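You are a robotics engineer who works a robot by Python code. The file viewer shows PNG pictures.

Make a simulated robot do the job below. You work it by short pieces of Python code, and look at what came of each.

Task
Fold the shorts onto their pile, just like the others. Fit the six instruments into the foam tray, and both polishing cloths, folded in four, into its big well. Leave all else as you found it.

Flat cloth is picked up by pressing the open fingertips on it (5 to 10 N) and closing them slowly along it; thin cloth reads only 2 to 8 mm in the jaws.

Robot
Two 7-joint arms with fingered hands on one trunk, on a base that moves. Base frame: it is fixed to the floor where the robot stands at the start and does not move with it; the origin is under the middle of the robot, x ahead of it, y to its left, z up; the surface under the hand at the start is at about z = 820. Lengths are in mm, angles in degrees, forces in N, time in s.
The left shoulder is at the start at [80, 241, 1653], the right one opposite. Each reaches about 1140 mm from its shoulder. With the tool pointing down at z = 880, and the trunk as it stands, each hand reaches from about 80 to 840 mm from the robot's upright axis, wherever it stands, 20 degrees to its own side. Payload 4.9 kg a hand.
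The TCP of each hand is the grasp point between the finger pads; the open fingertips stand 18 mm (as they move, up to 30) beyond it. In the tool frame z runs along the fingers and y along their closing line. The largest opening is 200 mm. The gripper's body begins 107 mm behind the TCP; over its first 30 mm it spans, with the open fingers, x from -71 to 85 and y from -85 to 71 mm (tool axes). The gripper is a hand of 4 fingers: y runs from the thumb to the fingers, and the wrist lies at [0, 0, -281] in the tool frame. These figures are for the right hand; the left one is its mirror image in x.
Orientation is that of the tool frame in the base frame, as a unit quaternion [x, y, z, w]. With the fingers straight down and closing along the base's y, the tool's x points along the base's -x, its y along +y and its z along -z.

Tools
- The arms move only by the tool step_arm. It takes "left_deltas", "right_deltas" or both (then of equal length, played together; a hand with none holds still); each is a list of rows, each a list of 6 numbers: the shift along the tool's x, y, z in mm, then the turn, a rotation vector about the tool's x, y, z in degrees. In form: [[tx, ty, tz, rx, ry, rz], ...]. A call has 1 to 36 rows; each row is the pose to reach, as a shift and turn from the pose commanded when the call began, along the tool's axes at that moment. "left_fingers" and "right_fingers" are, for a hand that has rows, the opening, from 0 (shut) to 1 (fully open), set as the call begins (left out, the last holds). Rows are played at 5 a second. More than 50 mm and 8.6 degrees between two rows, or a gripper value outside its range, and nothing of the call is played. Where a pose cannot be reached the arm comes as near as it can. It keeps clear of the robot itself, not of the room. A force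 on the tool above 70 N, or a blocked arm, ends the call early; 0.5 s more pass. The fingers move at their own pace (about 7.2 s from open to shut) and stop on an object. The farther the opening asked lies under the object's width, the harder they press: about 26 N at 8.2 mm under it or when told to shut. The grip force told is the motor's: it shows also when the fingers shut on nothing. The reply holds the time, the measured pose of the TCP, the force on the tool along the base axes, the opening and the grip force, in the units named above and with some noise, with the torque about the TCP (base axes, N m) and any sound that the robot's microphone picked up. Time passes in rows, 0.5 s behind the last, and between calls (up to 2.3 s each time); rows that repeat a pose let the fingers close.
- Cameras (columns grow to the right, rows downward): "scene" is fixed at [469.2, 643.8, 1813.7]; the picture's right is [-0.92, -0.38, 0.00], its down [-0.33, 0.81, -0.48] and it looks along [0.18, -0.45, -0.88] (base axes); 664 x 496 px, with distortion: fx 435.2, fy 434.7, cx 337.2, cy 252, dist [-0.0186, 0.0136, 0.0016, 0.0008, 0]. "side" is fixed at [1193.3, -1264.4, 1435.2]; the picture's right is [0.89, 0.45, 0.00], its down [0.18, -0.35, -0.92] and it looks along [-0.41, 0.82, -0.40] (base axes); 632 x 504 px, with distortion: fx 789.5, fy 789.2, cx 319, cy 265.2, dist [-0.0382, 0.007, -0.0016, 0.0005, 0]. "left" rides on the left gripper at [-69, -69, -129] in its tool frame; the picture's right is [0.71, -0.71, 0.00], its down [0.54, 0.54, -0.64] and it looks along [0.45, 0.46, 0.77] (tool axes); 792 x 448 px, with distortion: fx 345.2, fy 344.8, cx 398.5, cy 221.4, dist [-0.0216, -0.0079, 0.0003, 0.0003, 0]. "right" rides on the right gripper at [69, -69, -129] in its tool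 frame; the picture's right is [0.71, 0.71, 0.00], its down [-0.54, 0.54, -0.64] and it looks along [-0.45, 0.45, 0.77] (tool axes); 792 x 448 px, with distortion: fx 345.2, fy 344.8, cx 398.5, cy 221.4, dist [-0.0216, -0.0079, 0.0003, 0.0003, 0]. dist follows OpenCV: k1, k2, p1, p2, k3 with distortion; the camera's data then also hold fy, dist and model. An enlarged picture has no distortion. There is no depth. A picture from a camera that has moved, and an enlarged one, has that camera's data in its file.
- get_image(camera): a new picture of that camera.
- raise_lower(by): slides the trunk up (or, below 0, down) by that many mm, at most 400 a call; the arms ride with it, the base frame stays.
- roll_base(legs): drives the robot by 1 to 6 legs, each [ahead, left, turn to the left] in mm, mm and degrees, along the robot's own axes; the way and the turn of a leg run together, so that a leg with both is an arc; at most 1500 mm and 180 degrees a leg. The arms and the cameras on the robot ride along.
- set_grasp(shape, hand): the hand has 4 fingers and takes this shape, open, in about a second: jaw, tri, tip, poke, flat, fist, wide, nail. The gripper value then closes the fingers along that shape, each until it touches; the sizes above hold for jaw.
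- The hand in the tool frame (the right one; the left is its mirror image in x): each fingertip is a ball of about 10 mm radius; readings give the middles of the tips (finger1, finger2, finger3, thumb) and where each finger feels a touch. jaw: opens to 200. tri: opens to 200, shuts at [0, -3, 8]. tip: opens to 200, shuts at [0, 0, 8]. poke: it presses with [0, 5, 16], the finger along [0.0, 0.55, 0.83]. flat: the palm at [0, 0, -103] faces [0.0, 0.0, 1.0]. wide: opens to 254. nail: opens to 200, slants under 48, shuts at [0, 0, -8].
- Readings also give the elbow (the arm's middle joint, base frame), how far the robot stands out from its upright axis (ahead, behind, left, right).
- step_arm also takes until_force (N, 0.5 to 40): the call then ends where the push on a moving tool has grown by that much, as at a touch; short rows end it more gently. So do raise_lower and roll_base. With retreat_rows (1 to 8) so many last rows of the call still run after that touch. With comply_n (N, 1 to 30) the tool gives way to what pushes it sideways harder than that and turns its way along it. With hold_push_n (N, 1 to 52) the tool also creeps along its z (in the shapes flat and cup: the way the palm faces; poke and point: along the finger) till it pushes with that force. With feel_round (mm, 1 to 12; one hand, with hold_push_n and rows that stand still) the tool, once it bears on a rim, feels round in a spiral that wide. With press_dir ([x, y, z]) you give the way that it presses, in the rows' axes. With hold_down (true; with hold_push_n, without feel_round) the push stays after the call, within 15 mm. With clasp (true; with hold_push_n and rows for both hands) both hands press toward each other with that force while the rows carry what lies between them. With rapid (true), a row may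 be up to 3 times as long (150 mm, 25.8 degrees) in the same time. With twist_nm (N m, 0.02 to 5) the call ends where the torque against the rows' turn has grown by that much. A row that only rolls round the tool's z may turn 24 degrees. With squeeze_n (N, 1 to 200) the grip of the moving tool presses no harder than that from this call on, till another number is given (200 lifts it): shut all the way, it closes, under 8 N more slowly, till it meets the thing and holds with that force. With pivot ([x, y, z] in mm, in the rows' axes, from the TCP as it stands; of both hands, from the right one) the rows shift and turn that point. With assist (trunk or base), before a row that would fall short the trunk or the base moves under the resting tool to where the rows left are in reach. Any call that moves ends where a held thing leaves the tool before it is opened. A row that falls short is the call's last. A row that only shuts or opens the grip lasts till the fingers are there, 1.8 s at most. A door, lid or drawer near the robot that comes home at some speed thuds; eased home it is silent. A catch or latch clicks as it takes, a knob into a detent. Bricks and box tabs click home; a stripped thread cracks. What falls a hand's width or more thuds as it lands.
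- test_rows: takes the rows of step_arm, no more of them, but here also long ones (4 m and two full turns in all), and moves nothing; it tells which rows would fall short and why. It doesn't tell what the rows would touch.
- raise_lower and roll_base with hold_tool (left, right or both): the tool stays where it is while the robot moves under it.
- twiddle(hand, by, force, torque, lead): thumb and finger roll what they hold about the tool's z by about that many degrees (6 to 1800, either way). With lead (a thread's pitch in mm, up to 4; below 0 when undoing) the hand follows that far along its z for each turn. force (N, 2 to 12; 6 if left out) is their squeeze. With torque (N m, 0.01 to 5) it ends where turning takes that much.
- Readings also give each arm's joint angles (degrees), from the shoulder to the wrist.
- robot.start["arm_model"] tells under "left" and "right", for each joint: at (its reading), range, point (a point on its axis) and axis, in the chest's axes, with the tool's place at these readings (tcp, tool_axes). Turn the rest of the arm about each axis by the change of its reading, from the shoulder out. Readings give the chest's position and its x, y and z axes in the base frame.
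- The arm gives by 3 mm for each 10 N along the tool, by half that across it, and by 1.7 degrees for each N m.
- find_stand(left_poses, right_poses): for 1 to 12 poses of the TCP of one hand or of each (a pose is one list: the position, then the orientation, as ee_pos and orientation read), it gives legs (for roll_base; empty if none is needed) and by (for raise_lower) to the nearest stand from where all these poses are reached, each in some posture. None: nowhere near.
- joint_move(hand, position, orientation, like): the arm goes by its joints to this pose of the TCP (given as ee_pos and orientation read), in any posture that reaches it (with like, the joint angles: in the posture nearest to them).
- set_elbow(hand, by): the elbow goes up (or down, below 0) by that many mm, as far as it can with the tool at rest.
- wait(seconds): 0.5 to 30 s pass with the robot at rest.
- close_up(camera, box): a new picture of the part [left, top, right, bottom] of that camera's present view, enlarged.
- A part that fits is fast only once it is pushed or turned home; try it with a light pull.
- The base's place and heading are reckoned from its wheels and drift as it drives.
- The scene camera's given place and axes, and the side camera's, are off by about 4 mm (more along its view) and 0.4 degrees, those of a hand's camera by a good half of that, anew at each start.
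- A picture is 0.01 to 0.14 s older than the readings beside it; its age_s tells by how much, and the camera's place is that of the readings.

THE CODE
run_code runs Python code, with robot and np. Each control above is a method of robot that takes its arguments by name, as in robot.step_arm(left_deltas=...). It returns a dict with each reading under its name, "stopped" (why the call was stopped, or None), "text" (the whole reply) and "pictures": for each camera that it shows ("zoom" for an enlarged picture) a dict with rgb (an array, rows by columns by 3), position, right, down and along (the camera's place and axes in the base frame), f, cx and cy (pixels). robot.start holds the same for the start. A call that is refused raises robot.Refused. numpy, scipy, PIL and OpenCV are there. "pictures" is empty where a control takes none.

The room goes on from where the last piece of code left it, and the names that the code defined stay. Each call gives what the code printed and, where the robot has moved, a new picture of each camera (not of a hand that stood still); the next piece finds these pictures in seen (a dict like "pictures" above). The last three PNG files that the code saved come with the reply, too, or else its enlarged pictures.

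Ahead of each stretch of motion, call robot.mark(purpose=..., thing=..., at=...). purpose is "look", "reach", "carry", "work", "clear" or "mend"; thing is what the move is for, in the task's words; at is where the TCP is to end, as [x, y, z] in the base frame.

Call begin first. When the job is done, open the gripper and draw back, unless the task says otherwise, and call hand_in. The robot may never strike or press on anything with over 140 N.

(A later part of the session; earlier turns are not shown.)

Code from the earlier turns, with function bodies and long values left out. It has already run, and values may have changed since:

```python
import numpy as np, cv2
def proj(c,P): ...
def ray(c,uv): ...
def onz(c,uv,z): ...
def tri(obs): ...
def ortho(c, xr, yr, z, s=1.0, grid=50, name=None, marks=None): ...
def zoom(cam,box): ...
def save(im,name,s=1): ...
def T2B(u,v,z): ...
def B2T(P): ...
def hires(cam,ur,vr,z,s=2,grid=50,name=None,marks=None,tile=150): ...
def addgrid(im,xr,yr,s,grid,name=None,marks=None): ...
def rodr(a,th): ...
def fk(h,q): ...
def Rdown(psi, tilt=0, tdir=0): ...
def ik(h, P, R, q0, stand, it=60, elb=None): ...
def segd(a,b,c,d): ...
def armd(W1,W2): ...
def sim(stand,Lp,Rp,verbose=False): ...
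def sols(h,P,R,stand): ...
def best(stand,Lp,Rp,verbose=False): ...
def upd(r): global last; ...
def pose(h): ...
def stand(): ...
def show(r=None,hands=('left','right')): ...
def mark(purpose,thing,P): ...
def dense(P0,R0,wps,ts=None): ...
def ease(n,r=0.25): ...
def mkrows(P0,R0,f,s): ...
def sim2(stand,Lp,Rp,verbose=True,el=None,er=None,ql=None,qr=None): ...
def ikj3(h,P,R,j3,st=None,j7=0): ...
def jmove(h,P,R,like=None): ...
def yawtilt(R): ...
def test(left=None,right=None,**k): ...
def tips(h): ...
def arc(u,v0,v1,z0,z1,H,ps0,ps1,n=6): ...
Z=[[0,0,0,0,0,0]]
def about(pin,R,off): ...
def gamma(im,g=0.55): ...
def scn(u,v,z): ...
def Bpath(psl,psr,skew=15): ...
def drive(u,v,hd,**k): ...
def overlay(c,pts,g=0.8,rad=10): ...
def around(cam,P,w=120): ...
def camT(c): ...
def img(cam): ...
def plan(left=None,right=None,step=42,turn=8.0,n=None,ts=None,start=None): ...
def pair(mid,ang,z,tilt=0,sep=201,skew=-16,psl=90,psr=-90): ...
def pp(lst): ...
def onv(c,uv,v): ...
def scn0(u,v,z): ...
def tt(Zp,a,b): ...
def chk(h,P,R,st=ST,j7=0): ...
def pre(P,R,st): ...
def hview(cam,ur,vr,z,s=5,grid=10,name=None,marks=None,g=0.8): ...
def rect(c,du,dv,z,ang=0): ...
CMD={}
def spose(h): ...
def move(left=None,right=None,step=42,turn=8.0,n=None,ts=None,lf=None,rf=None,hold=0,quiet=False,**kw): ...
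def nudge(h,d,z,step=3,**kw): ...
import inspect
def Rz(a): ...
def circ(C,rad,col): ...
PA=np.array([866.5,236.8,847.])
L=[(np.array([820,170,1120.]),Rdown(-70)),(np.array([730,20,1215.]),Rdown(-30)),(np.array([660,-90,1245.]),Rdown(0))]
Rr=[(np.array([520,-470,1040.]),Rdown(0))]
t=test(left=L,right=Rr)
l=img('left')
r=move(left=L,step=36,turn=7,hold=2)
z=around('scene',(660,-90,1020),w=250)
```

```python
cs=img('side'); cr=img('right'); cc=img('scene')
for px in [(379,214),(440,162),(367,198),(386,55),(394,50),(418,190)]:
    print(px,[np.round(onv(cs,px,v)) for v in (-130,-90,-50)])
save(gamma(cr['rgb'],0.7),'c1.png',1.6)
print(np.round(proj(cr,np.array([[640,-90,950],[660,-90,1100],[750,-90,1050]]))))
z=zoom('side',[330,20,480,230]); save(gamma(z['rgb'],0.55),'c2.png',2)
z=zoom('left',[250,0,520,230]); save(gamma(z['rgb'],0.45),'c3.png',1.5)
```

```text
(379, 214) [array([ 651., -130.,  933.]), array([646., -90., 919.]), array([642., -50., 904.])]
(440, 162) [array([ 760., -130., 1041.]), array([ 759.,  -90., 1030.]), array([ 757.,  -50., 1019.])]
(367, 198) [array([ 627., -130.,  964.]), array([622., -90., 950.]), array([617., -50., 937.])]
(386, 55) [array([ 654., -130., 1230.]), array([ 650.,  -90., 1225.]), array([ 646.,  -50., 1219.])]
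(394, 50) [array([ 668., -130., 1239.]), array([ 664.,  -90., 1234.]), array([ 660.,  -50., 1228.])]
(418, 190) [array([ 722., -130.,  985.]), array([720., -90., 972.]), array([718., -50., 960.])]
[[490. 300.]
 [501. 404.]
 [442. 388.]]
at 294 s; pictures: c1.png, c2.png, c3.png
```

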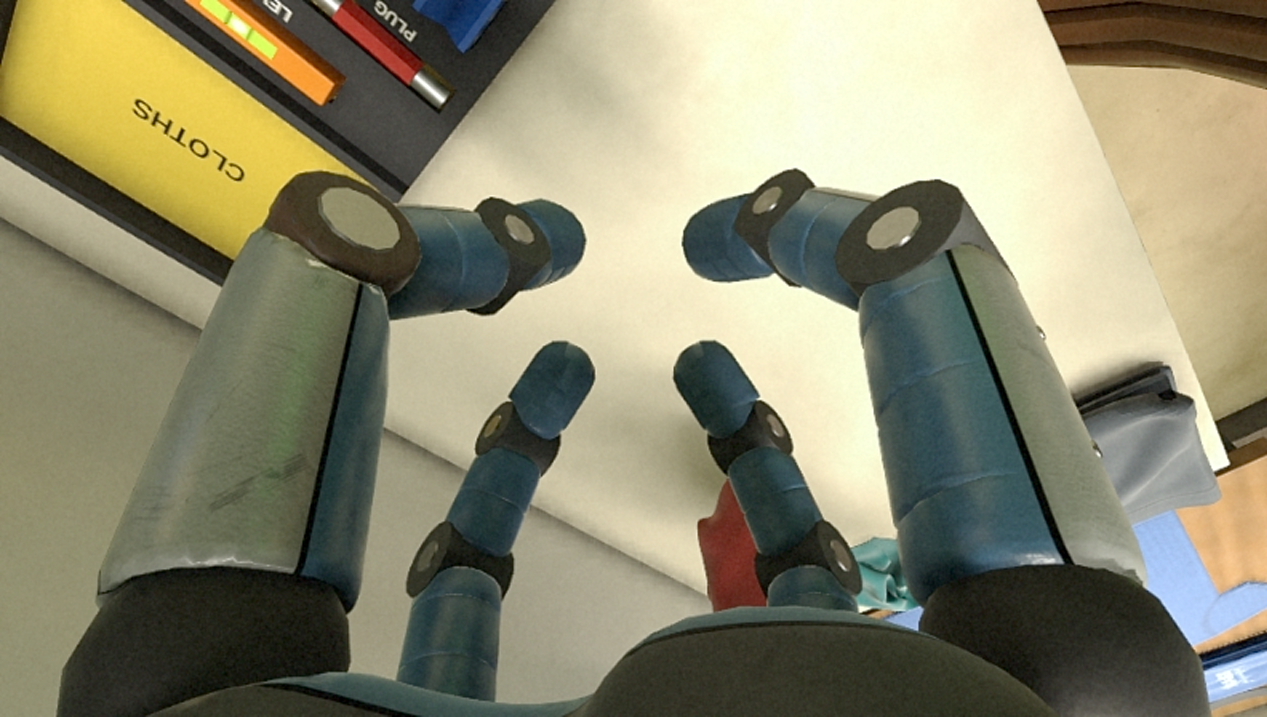

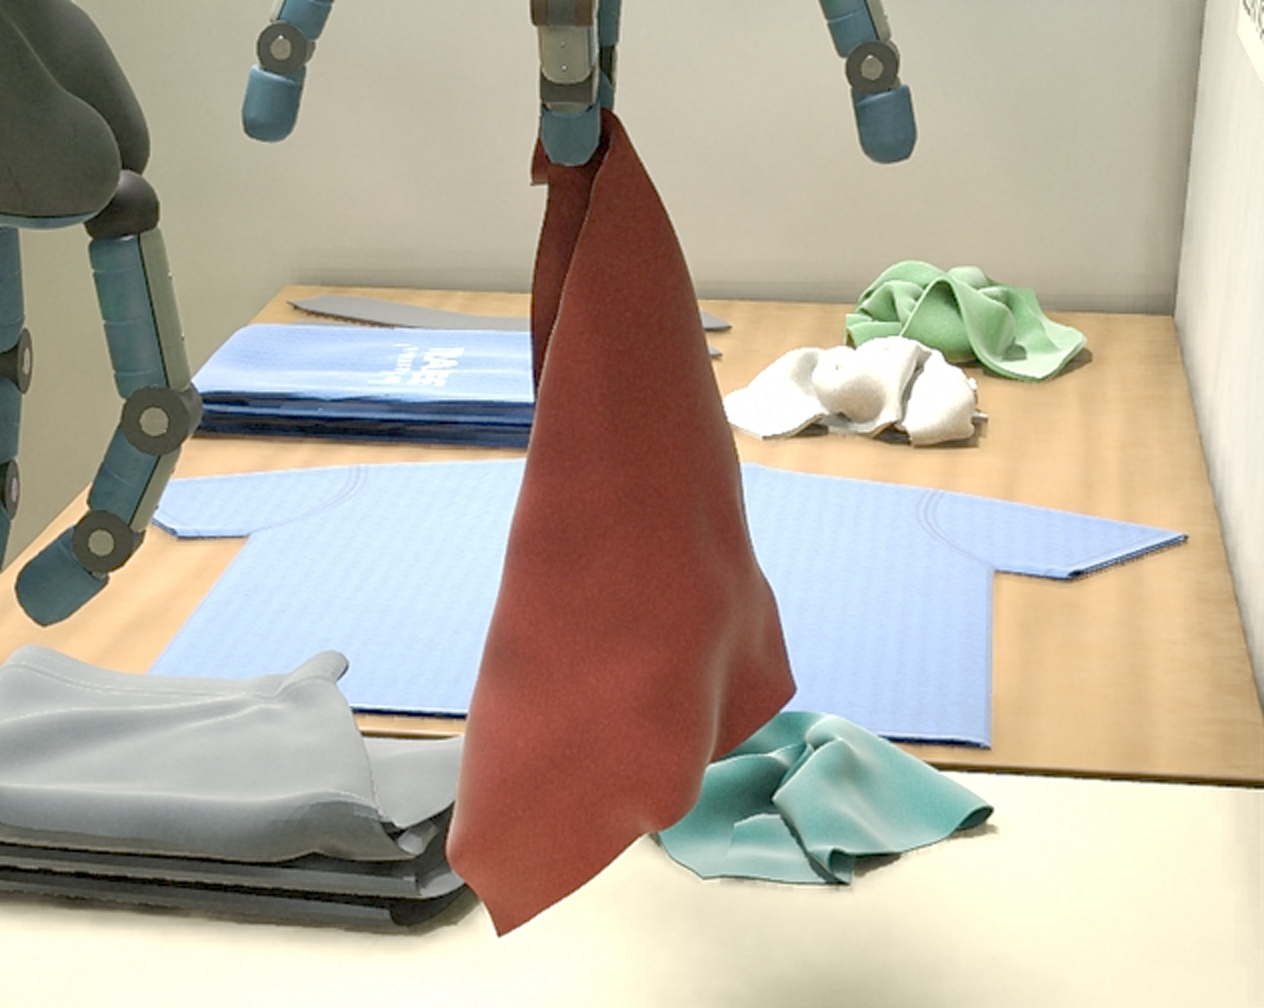

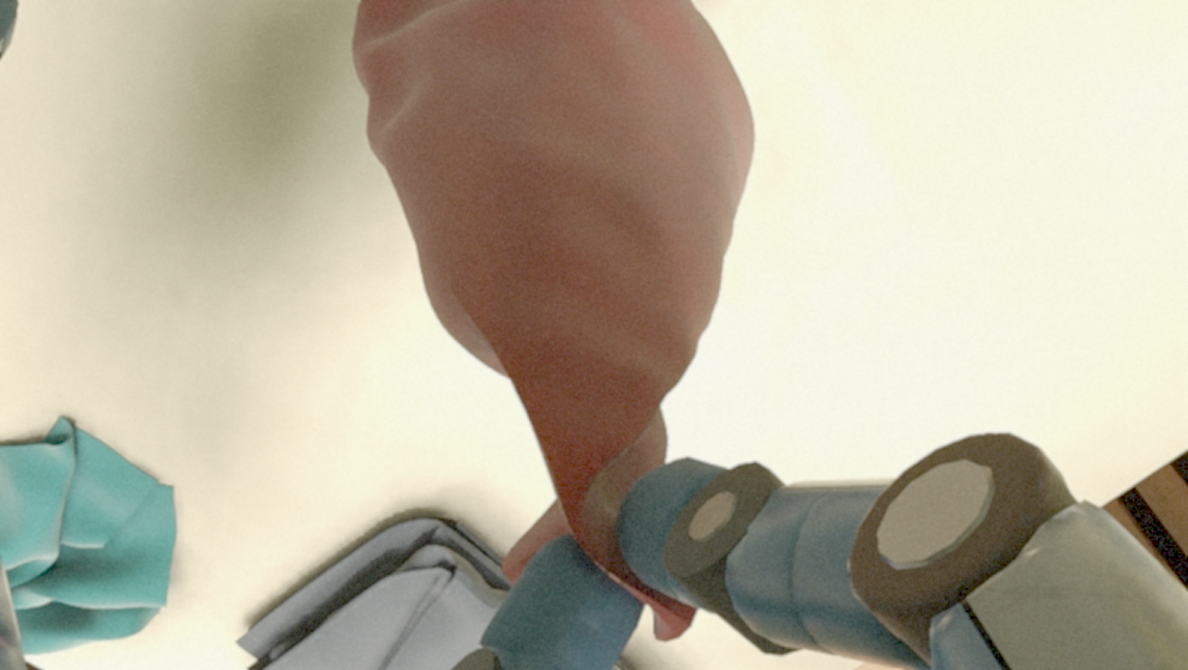

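```python
zs=camT(zoom('side',[330,20,480,230])); zc=camT(zoom('scene',[290,120,380,230]))
save(gamma(zc['rgb'],0.55),'c1.png',1.6)
print(zc['rgb'].shape)
for a in [(379,214),(440,162),(367,198),(418,190)]:
    for b in [(332,213),(310,202)]:
        print(a,b,tri([(cs,a),(cc,b)]))
zr=camT(zoom('right',[400,270,540,400])); save(gamma(zr['rgb'],0.6),'c2.png',1.4)
```

```text
(498, 664, 3)
(379, 214) (332, 213) (array([ 679.79732389, -113.63846667,  928.72032674]), [30.8, 30.8])
(379, 214) (310, 202) (array([ 709.0535506 , -133.65884381,  940.55943652]), [57.9, 57.9])
(440, 162) (332, 213) (array([ 730.06882242,  -51.41863798, 1017.13317748]), [27.5, 27.5])
(440, 162) (310, 202) (array([ 756.03220875,  -70.60778169, 1024.22681826]), [2.1, 2.1])
(367, 198) (332, 213) (array([665.77001198, -98.1641841 , 954.90849818]), [42.6, 42.6])
(367, 198) (310, 202) (array([ 694.36334843, -117.72135456,  966.49562354]), [68.8, 68.8])
(418, 190) (332, 213) (array([713.22418689, -82.97965973, 969.67276161]), [6.4, 6.4])
(418, 190) (310, 202) (array([ 740.78803048, -102.59688923,  978.8214999 ]), [20.1, 20.1])
at 294 s; pictures: c1.png, c2.png
```

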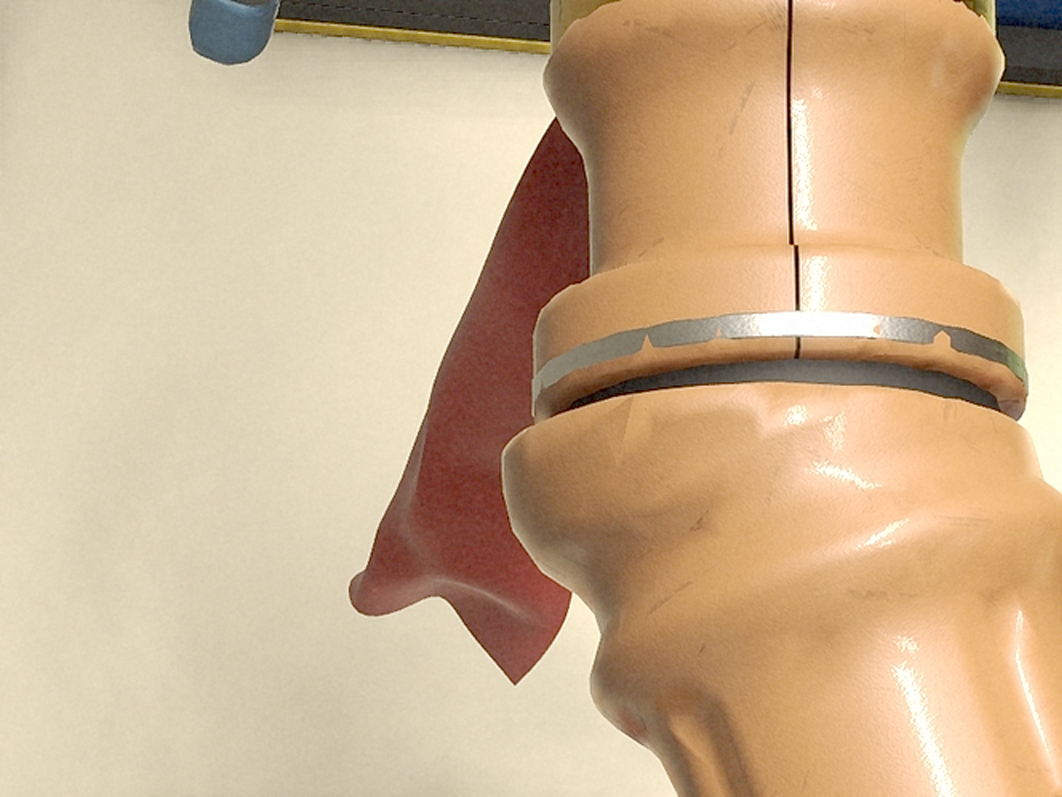

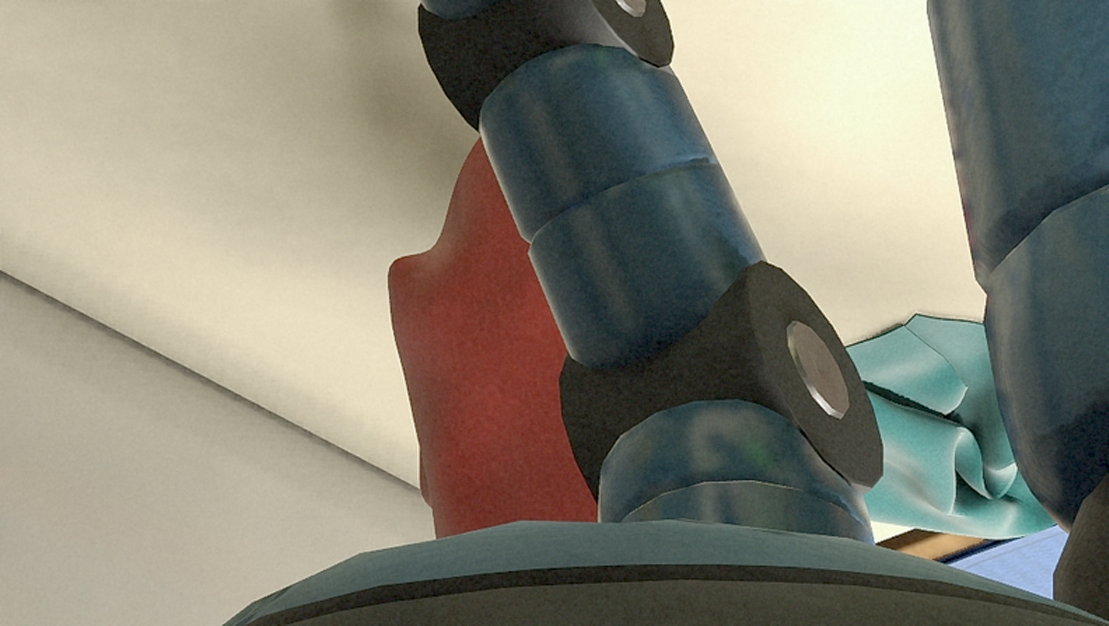

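```python
mark('work','red polishing cloth, turn its free corners to the right hand',(680,-40,1245))
L=[(np.array([660+20*k/6,-90+50*k/6,1245.]),Rdown(-45*k)) for k in range(1,7)]
t=test(left=L,turn=8.4); print(t['text'])
if 'short' not in t['text']:
    r=move(left=L,turn=8.4,hold=2)
    r=upd(robot.set_grasp(shape='tip',hand='right'))
    show()
    z=zoom('side',[330,20,490,240]); save(gamma(z['rgb'],0.55),'c1.png',2)
    z=around('scene',(680,-40,1020),w=200); save(gamma(z['rgb'],0.6),'c2.png',1.6)
```

```text
39 rows; left hand would fall short: row 23, 24, 25, 26, 27, 28, 29, 30, 31, 32, 33, 34, 35, 36 (row 23: joint 6, 7 at its end (1 is at the shoulder); short by 1.0 mm and 174.0 degrees; another posture of the arm reaches the last pose; with assist the robot looks for a place from which the rows are in reach)
left hand would fall short: row 23, 24, 25, 26, 27, 28, 29, 30, 31, 32, 33, 34, 35, 36 (row 23: joint 6, 7 at its end (1 is at the shoulder); short by 1.0 mm and 174.0 degrees; another posture of the arm reaches the last pose; with assist the robot looks for a place from which the rows are in reach)
left fingertips at the last pose, as now bent (base frame): [[632.0, 261.0, 1239.0], [654.0, 148.0, 1238.0], [696.0, 39.0, 1239.0], [672.0, 152.0, 1238.0]]
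at 294 s; pictures: scene, side
```

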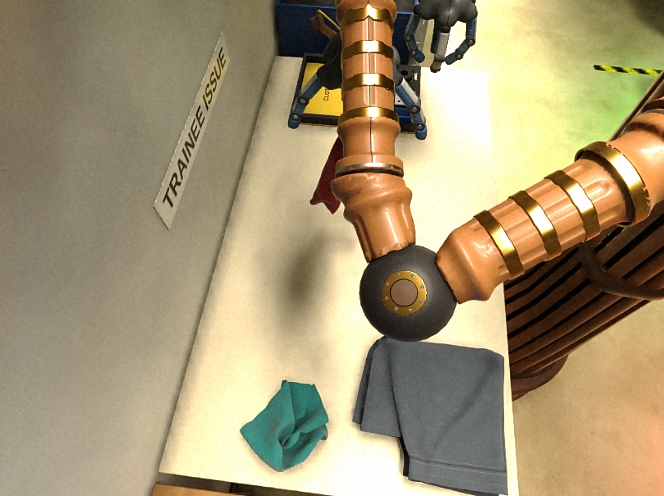

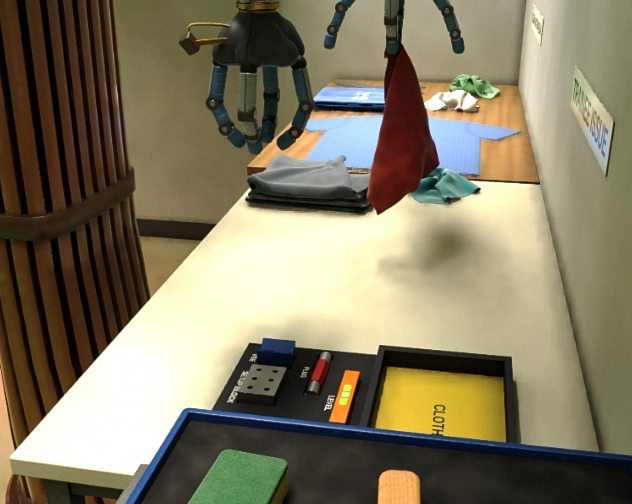

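```python
t=test(left=L[:3],turn=8.4); print(t['text'][:200])
r=move(left=L[:3],turn=8.4)
zmid=camT(zoom('side',[330,20,490,240])); save(gamma(zmid['rgb'],0.55),'c3.png',1.5); pmid=pose('left')
t=test(left=L[3:],turn=8.4); print(t['text'][:200])
if 'short' not in t['text']:
    r=move(left=L[3:],turn=8.4)
    r=upd(robot.set_grasp(shape='tip',hand='right'))
    show()
    zs=camT(zoom('side',[330,20,490,240])); save(gamma(zs['rgb'],0.55),'c1.png',2)
    zc=camT(around('scene',(680,-40,1020),w=200)); save(gamma(zc['rgb'],0.6),'c2.png',1.6)
```

```text
20 rows; every row is in reach
every row is in reach
left fingertips at the last pose, as now bent (base frame): [[605.0, 21.0, 1239.0], [669.0, 116.0, 1238.0], [717.0, 223.0, 1239.0], [653.0, 127.0, 1238.0]]
stopped: None | t 298.5
left [ 669.2  -63.9 1245.9] (-135.2, 0.3) w 3.8 g 13.8 F [-1.7 -1.9 -1. ] q [ 46  84 -89 125  86 -94  37] elb [ 570.  339. 1501.]
stand [ 112.5 -160.2   -4.3 1545.5]
  > left joints allow a turn about the tool's z of: [200.0, -130.0]
20 rows; every row is in reach
every row is in reach
left fingertips at the last pose, as now bent (base frame): [[632.0, 260.0, 1238.0], [655.0, 145.0, 1238.0], [696.0, 38.0, 1239.0], [673.0, 151.0, 1238.0]]
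stopped: None | t 303.2
left [ 678.6  -38.9 1246. ] (89.8, 0.3) w 3.8 g 14.3 F [-1.9 -0.7 -1.7] q [  49   88  -91  124   88  -91 -101] elb [ 557.  359. 1526.]
stand [ 112.5 -160.2   -4.3 1545.2]
  > left joints allow a turn about the tool's z of: [70.0, -270.0]
left [ 678.7  -38.9 1246.1] (90.0, 0.3) w 3.8 g 14.2 F [-1.9 -0.7 -1.8] q [  49   88  -91  124   88  -91 -101] elb [ 557.  359. 1526.]
right [ 500.3 -431.4 1151.2] (-0.0, 0.3) w 189.2 g 0.1 F [ 1.2 -0.2 -0.4] q [  58  105 -119  145   75  -61   -8] elb [ 407. -779. 1642.]
stand [ 112.5 -160.2   -4.3 1545.3]
at 305 s; pictures: scene, right, left, side, c3.png, c1.png, c2.png
```

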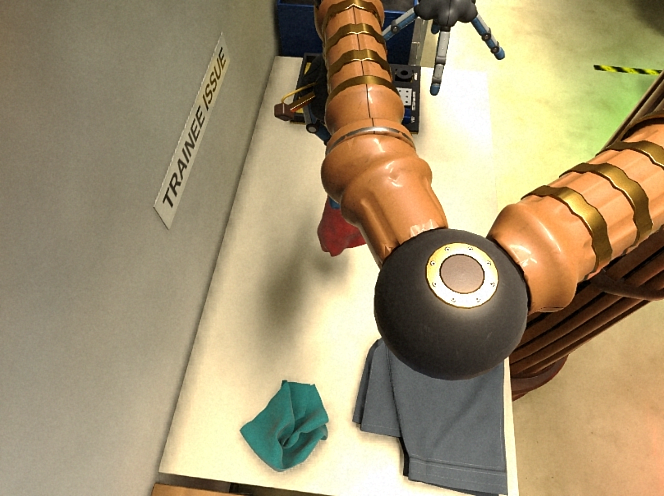

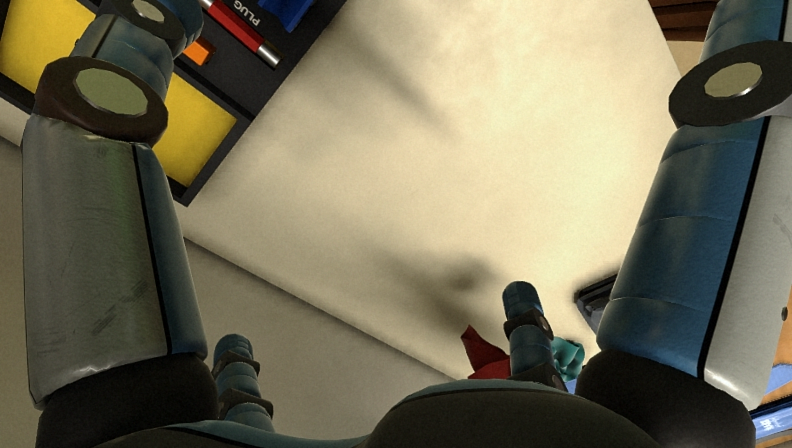

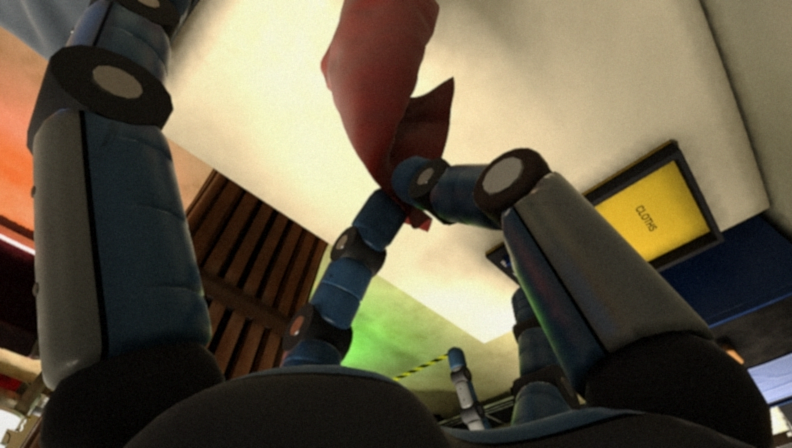

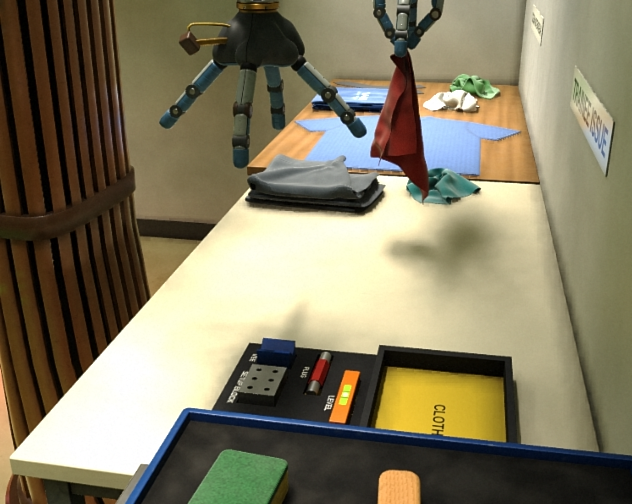

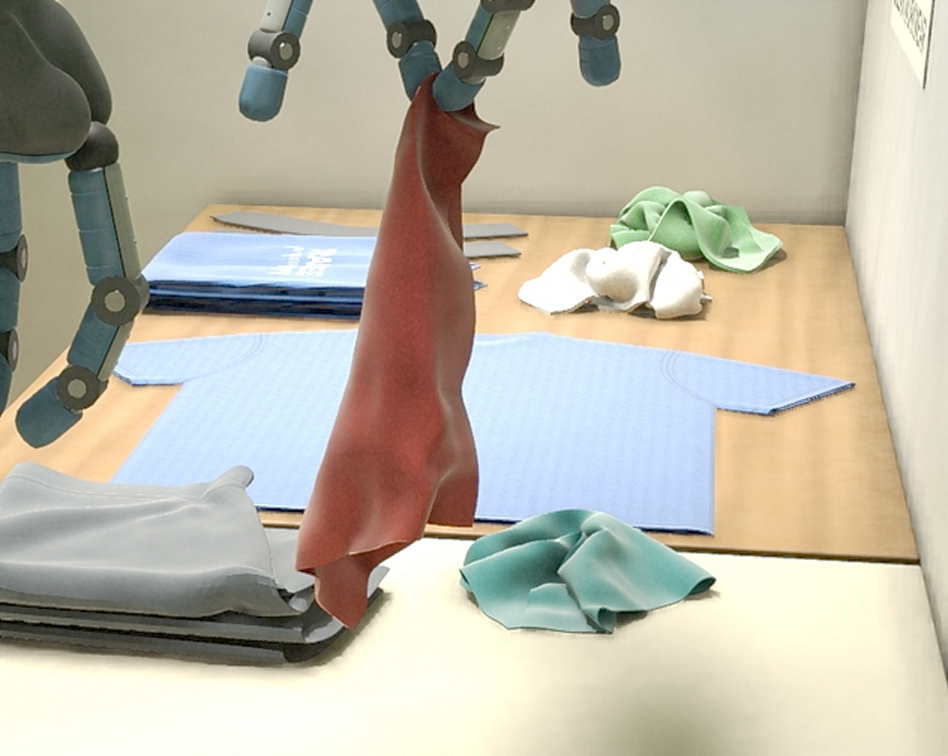

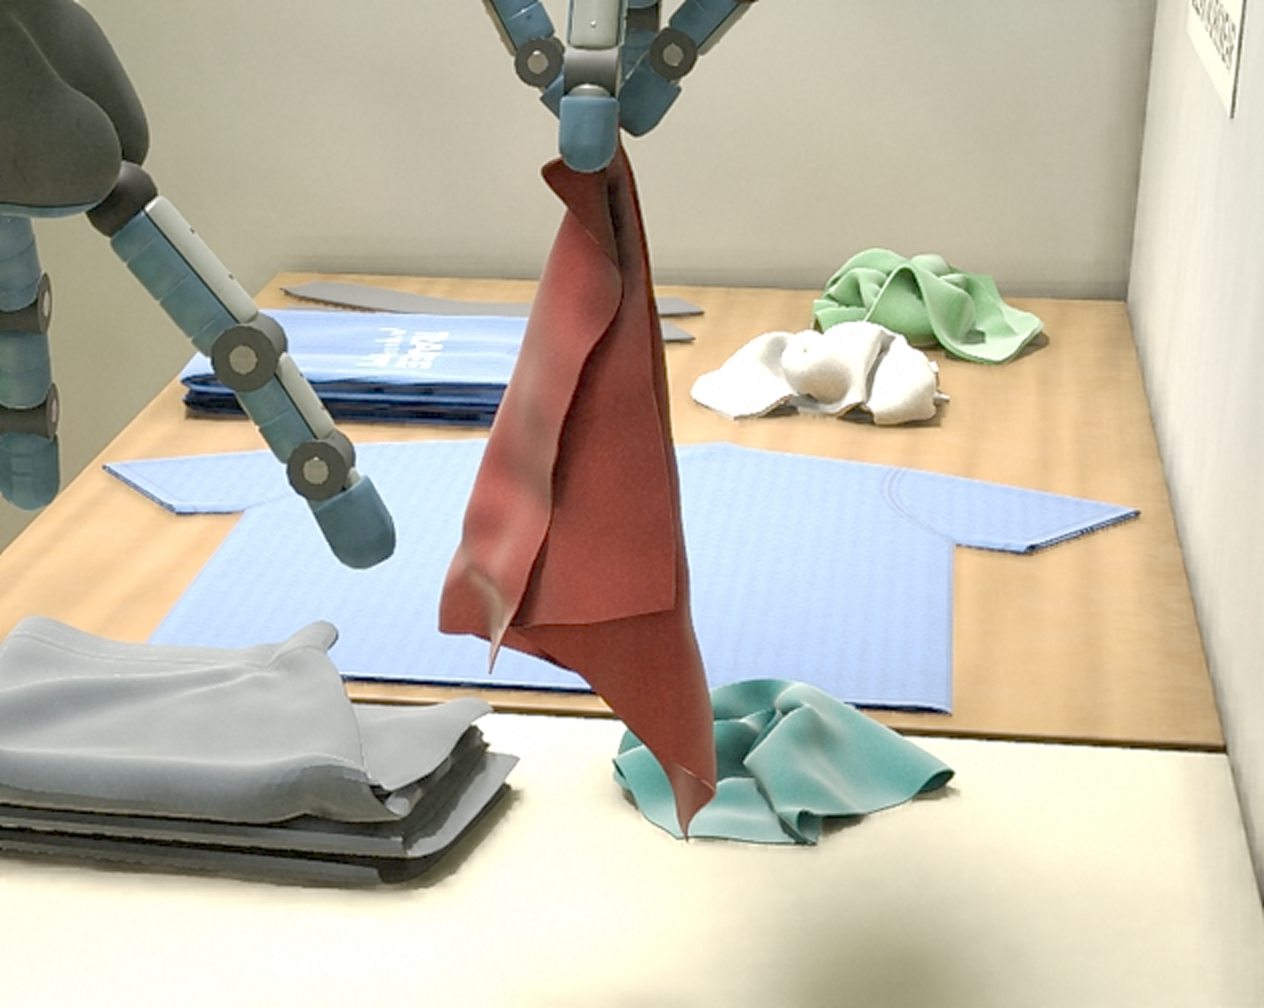

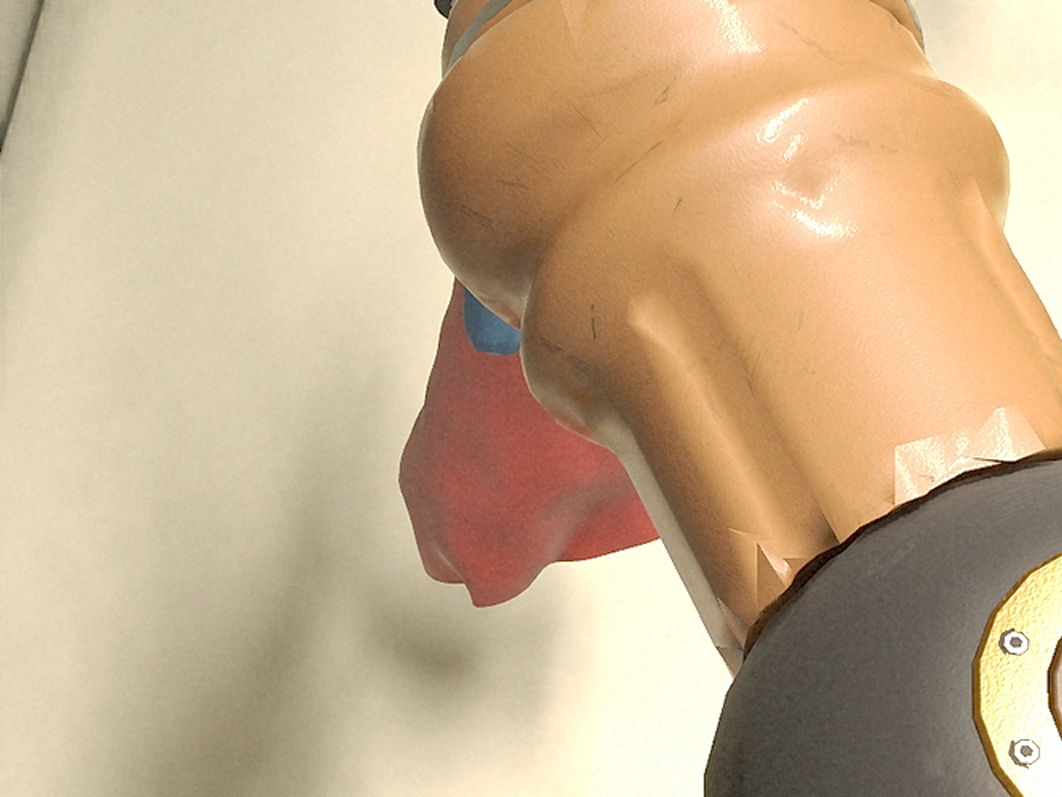

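```python
zl=camT(zoom('left',[300,0,520,240])); save(gamma(zl['rgb'],0.5),'c1.png',1.6)
cl=img('left')
for a in [(674,608),(491,672),(686,838)]:
    a2=(a[0]/2,a[1]/2)
    print(a,tri([(zs,a2),(cl,(453.5,78))]),[np.round(onv(zs,a2,v)) for v in (-130,-90,-50,0)])
cr=img('right'); print(tri([(zs,(343,419)),(cr,(468,325))]))
zs2=camT(zoom('side',[355,100,445,210])); save(gamma(zs2['rgb'],0.5),'c2.png',2)
```

```text
(674, 608) (array([ 713.87981338,  -78.97800453, 1044.18728278]), [4.8, 4.8]) [array([ 721., -130., 1057.]), array([ 719.,  -90., 1047.]), array([ 717.,  -50., 1036.]), array([ 714.,    0., 1022.])]
(491, 672) (array([ 674.8792787 ,  -93.07842039, 1012.60172595]), [30.3, 30.3]) [array([ 649., -130., 1027.]), array([ 644.,  -90., 1015.]), array([ 640.,  -50., 1004.]), array([635.,   0., 989.])]
(686, 838) (array([ 714.50907639, -107.93222413,  955.1157926 ]), [15.8, 15.8]) [array([ 731., -130.,  961.]), array([729., -90., 947.]), array([727., -50., 934.]), array([725.,   0., 917.])]
(array([726.0223996 , -27.59088989, 925.82766842]), [0.5, 0.5])
at 305 s; pictures: c1.png, c2.png
```

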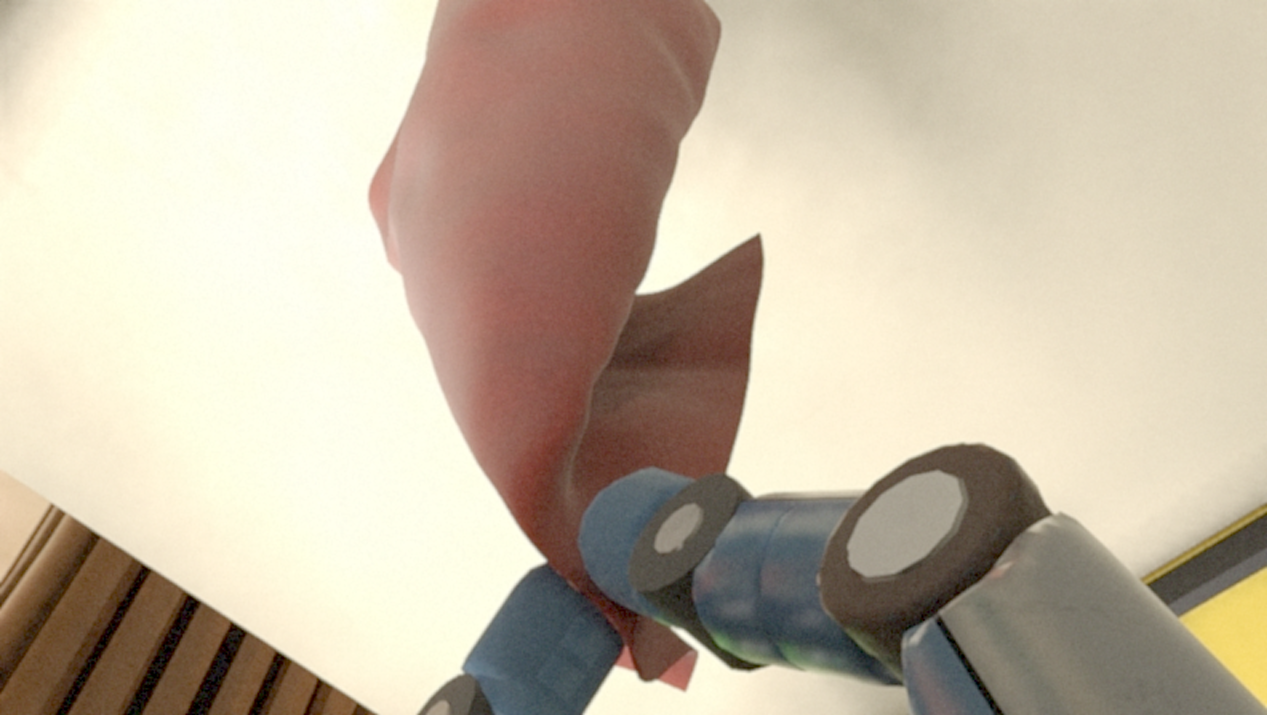

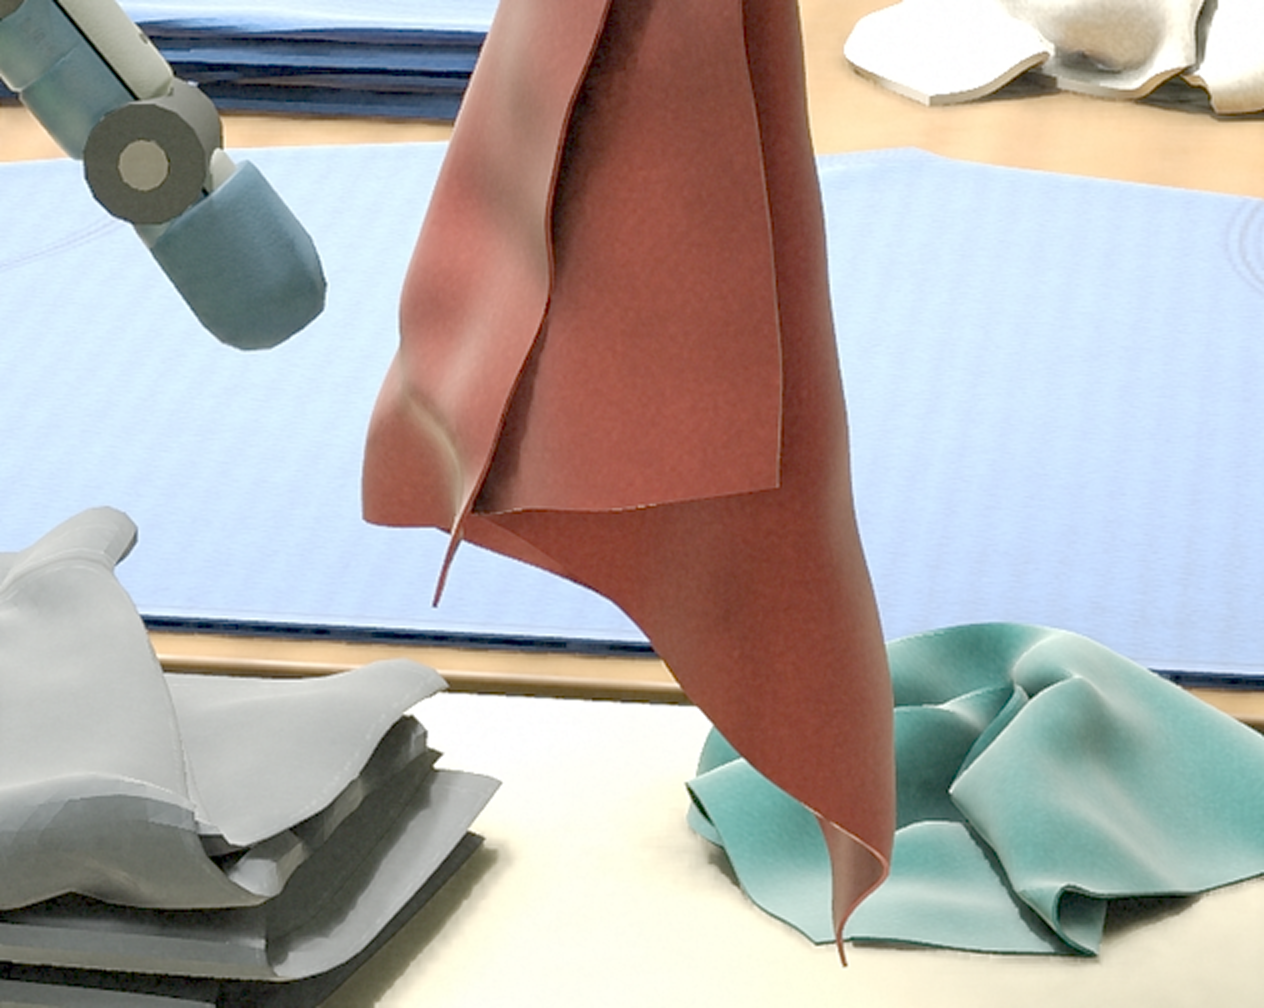

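```python
def xcam(c,Pa,psa,Pb,psb):
    Rr=Rz(psb-psa); d=dict(c)
    d['position']=Rr@(np.array(c['position'])-Pa)+Pb
    for k in ('right','down','along'): d[k]=Rr@np.array(c[k])
    return d
Pn=pose('left')[0]; P0=np.array([659.3,-89.7,1245.8])
cc0=xcam(cc,P0,-0.4,Pn,90); zm=xcam(zmid,pmid[0],-135.2,Pn,90); cs0=xcam(cs,P0,-0.4,Pn,90)
print('C',tri([(zs2,(436/2,606/2)),(cc0,(332,213))]))
for q in [(422,538),(300,570),(472,526),(350,627)]:
    print(q,'C',tri([(zs2,(436/2,606/2)),(zm,(q[0]/1.5,q[1]/1.5))]),'B',tri([(zs2,(779/2,487/2)),(zm,(q[0]/1.5,q[1]/1.5))]))
print('D',tri([(zs2,(845/2,966/2)),(cs0,(379,214))]))
print('fold',tri([(zs2,(364/2,520/2)),(cs0,(440,162))]),tri([(zs2,(364/2,520/2)),(cc0,(310,202))]))
```

```text
C (array([641.85422093,   2.82194707, 995.74782227]), [11.0, 11.0])
(422, 538) C (array([637.94954476, -13.95989659, 998.74535549]), [5.8, 5.8]) B (array([ 695.79271562,  -39.94772356, 1008.39630797]), [26.1, 26.1])
(300, 570) C (array([635.41829899,  64.75048325, 985.40356427]), [16.5, 16.5]) B (array([696.32441142,  40.58323319, 994.87250685]), [16.6, 16.6])
(472, 526) C (array([ 638.72780221,  -46.92349557, 1004.11406592]), [1.0, 1.0]) B (array([ 695.30721907,  -73.62455638, 1013.81650215]), [30.4, 30.4])
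(350, 627) C (array([625.27564205,  51.82642626, 971.43150437]), [3.7, 3.7]) B (array([685.04555656,  27.1807553 , 980.6530558 ]), [37.5, 37.5])
D (array([728.3578191 , -47.75368422, 931.94208356]), [4.5, 4.5])
fold (array([ 607.74924376,   55.86948562, 1001.6608227 ]), [8.7, 8.7]) (array([ 633.45001226,   47.69980036, 1013.49914671]), [28.1, 28.1])
at 305 s; pictures: none, as the robot has not moved
```

```python
for q in [(760,235),(640,293),(748,370),(728,470)]:
    print(q,[np.round(onz(zl,(q[0]/1.6,q[1]/1.6),z)) for z in (1040,1100)])
RH=Rdown(-90,90,90); print(np.round(RH,2))
PG=np.array([665,-200,1035.])
pathR=[(np.array([570,-400,1100.]),Rdown(-45,35,80)),(np.array([645,-310,1050.]),Rdown(-82,78,88)),(PG,RH)]
t=test(right=pathR+[(np.array([650,-40,1020.]),RH)]); print(t['text'])
chk('right',PG,RH,stand())
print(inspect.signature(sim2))
```

```text
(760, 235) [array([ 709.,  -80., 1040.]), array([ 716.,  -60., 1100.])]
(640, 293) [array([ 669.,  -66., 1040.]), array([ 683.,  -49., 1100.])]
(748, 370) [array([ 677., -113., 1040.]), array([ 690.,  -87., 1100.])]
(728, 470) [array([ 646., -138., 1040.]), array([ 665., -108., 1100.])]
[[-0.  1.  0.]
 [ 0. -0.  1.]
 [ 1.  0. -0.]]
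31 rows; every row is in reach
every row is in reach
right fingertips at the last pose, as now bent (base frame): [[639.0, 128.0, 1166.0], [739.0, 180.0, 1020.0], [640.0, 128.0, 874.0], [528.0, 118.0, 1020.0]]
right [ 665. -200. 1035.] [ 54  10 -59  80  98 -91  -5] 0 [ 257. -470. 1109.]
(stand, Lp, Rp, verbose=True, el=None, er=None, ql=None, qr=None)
at 305 s; pictures: scene, side
```

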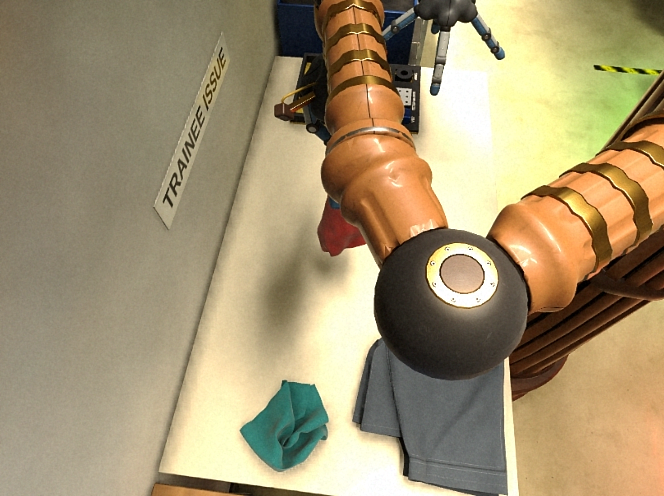

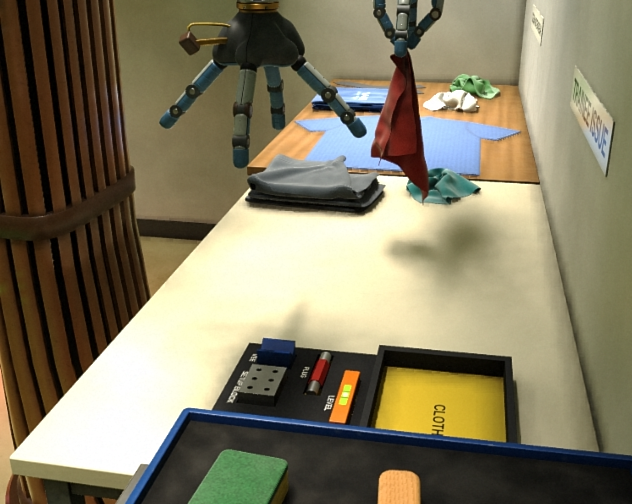

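```python
mark('reach','red polishing cloth, second corner',(645,-75,1025))
r=move(right=pathR,rf=0.19,turn=6.0,step=30,hold=3)
show()
zr=camT(zoom('right',[250,100,560,400])); save(gamma(zr['rgb'],0.55),'c1.png',1.6)
zs2=camT(zoom('side',[345,80,455,210])); save(gamma(zs2['rgb'],0.5),'c2.png',2)
```

```text
stopped: None | t 311.0
right [ 664.5 -199.8 1035.7] (-89.9, 89.8) w 37.6 g 0.1 F [ 3.9 -0.7 -2.1] q [  64   39 -107   81  139  -62  -20] elb [ 314. -648. 1192.]
stand [ 112.5 -160.2   -4.3 1545.5]
  > right joints allow a turn about the tool's z of: [200.0, -160.0]
left [ 678.7  -38.4 1245.3] (90.0, 0.3) w 3.8 g 14.0 F [-1.3 -0.4 -1.4] q [  49   88  -91  124   88  -91 -101] elb [ 557.  359. 1526.]
right [ 664.5 -199.8 1035.7] (-89.9, 89.8) w 37.6 g 0.1 F [ 3.9 -0.7 -2.1] q [  64   39 -107   81  139  -62  -20] elb [ 314. -648. 1192.]
stand [ 112.5 -160.2   -4.3 1545.5]
at 311 s; pictures: scene, right, side, c1.png, c2.png
```

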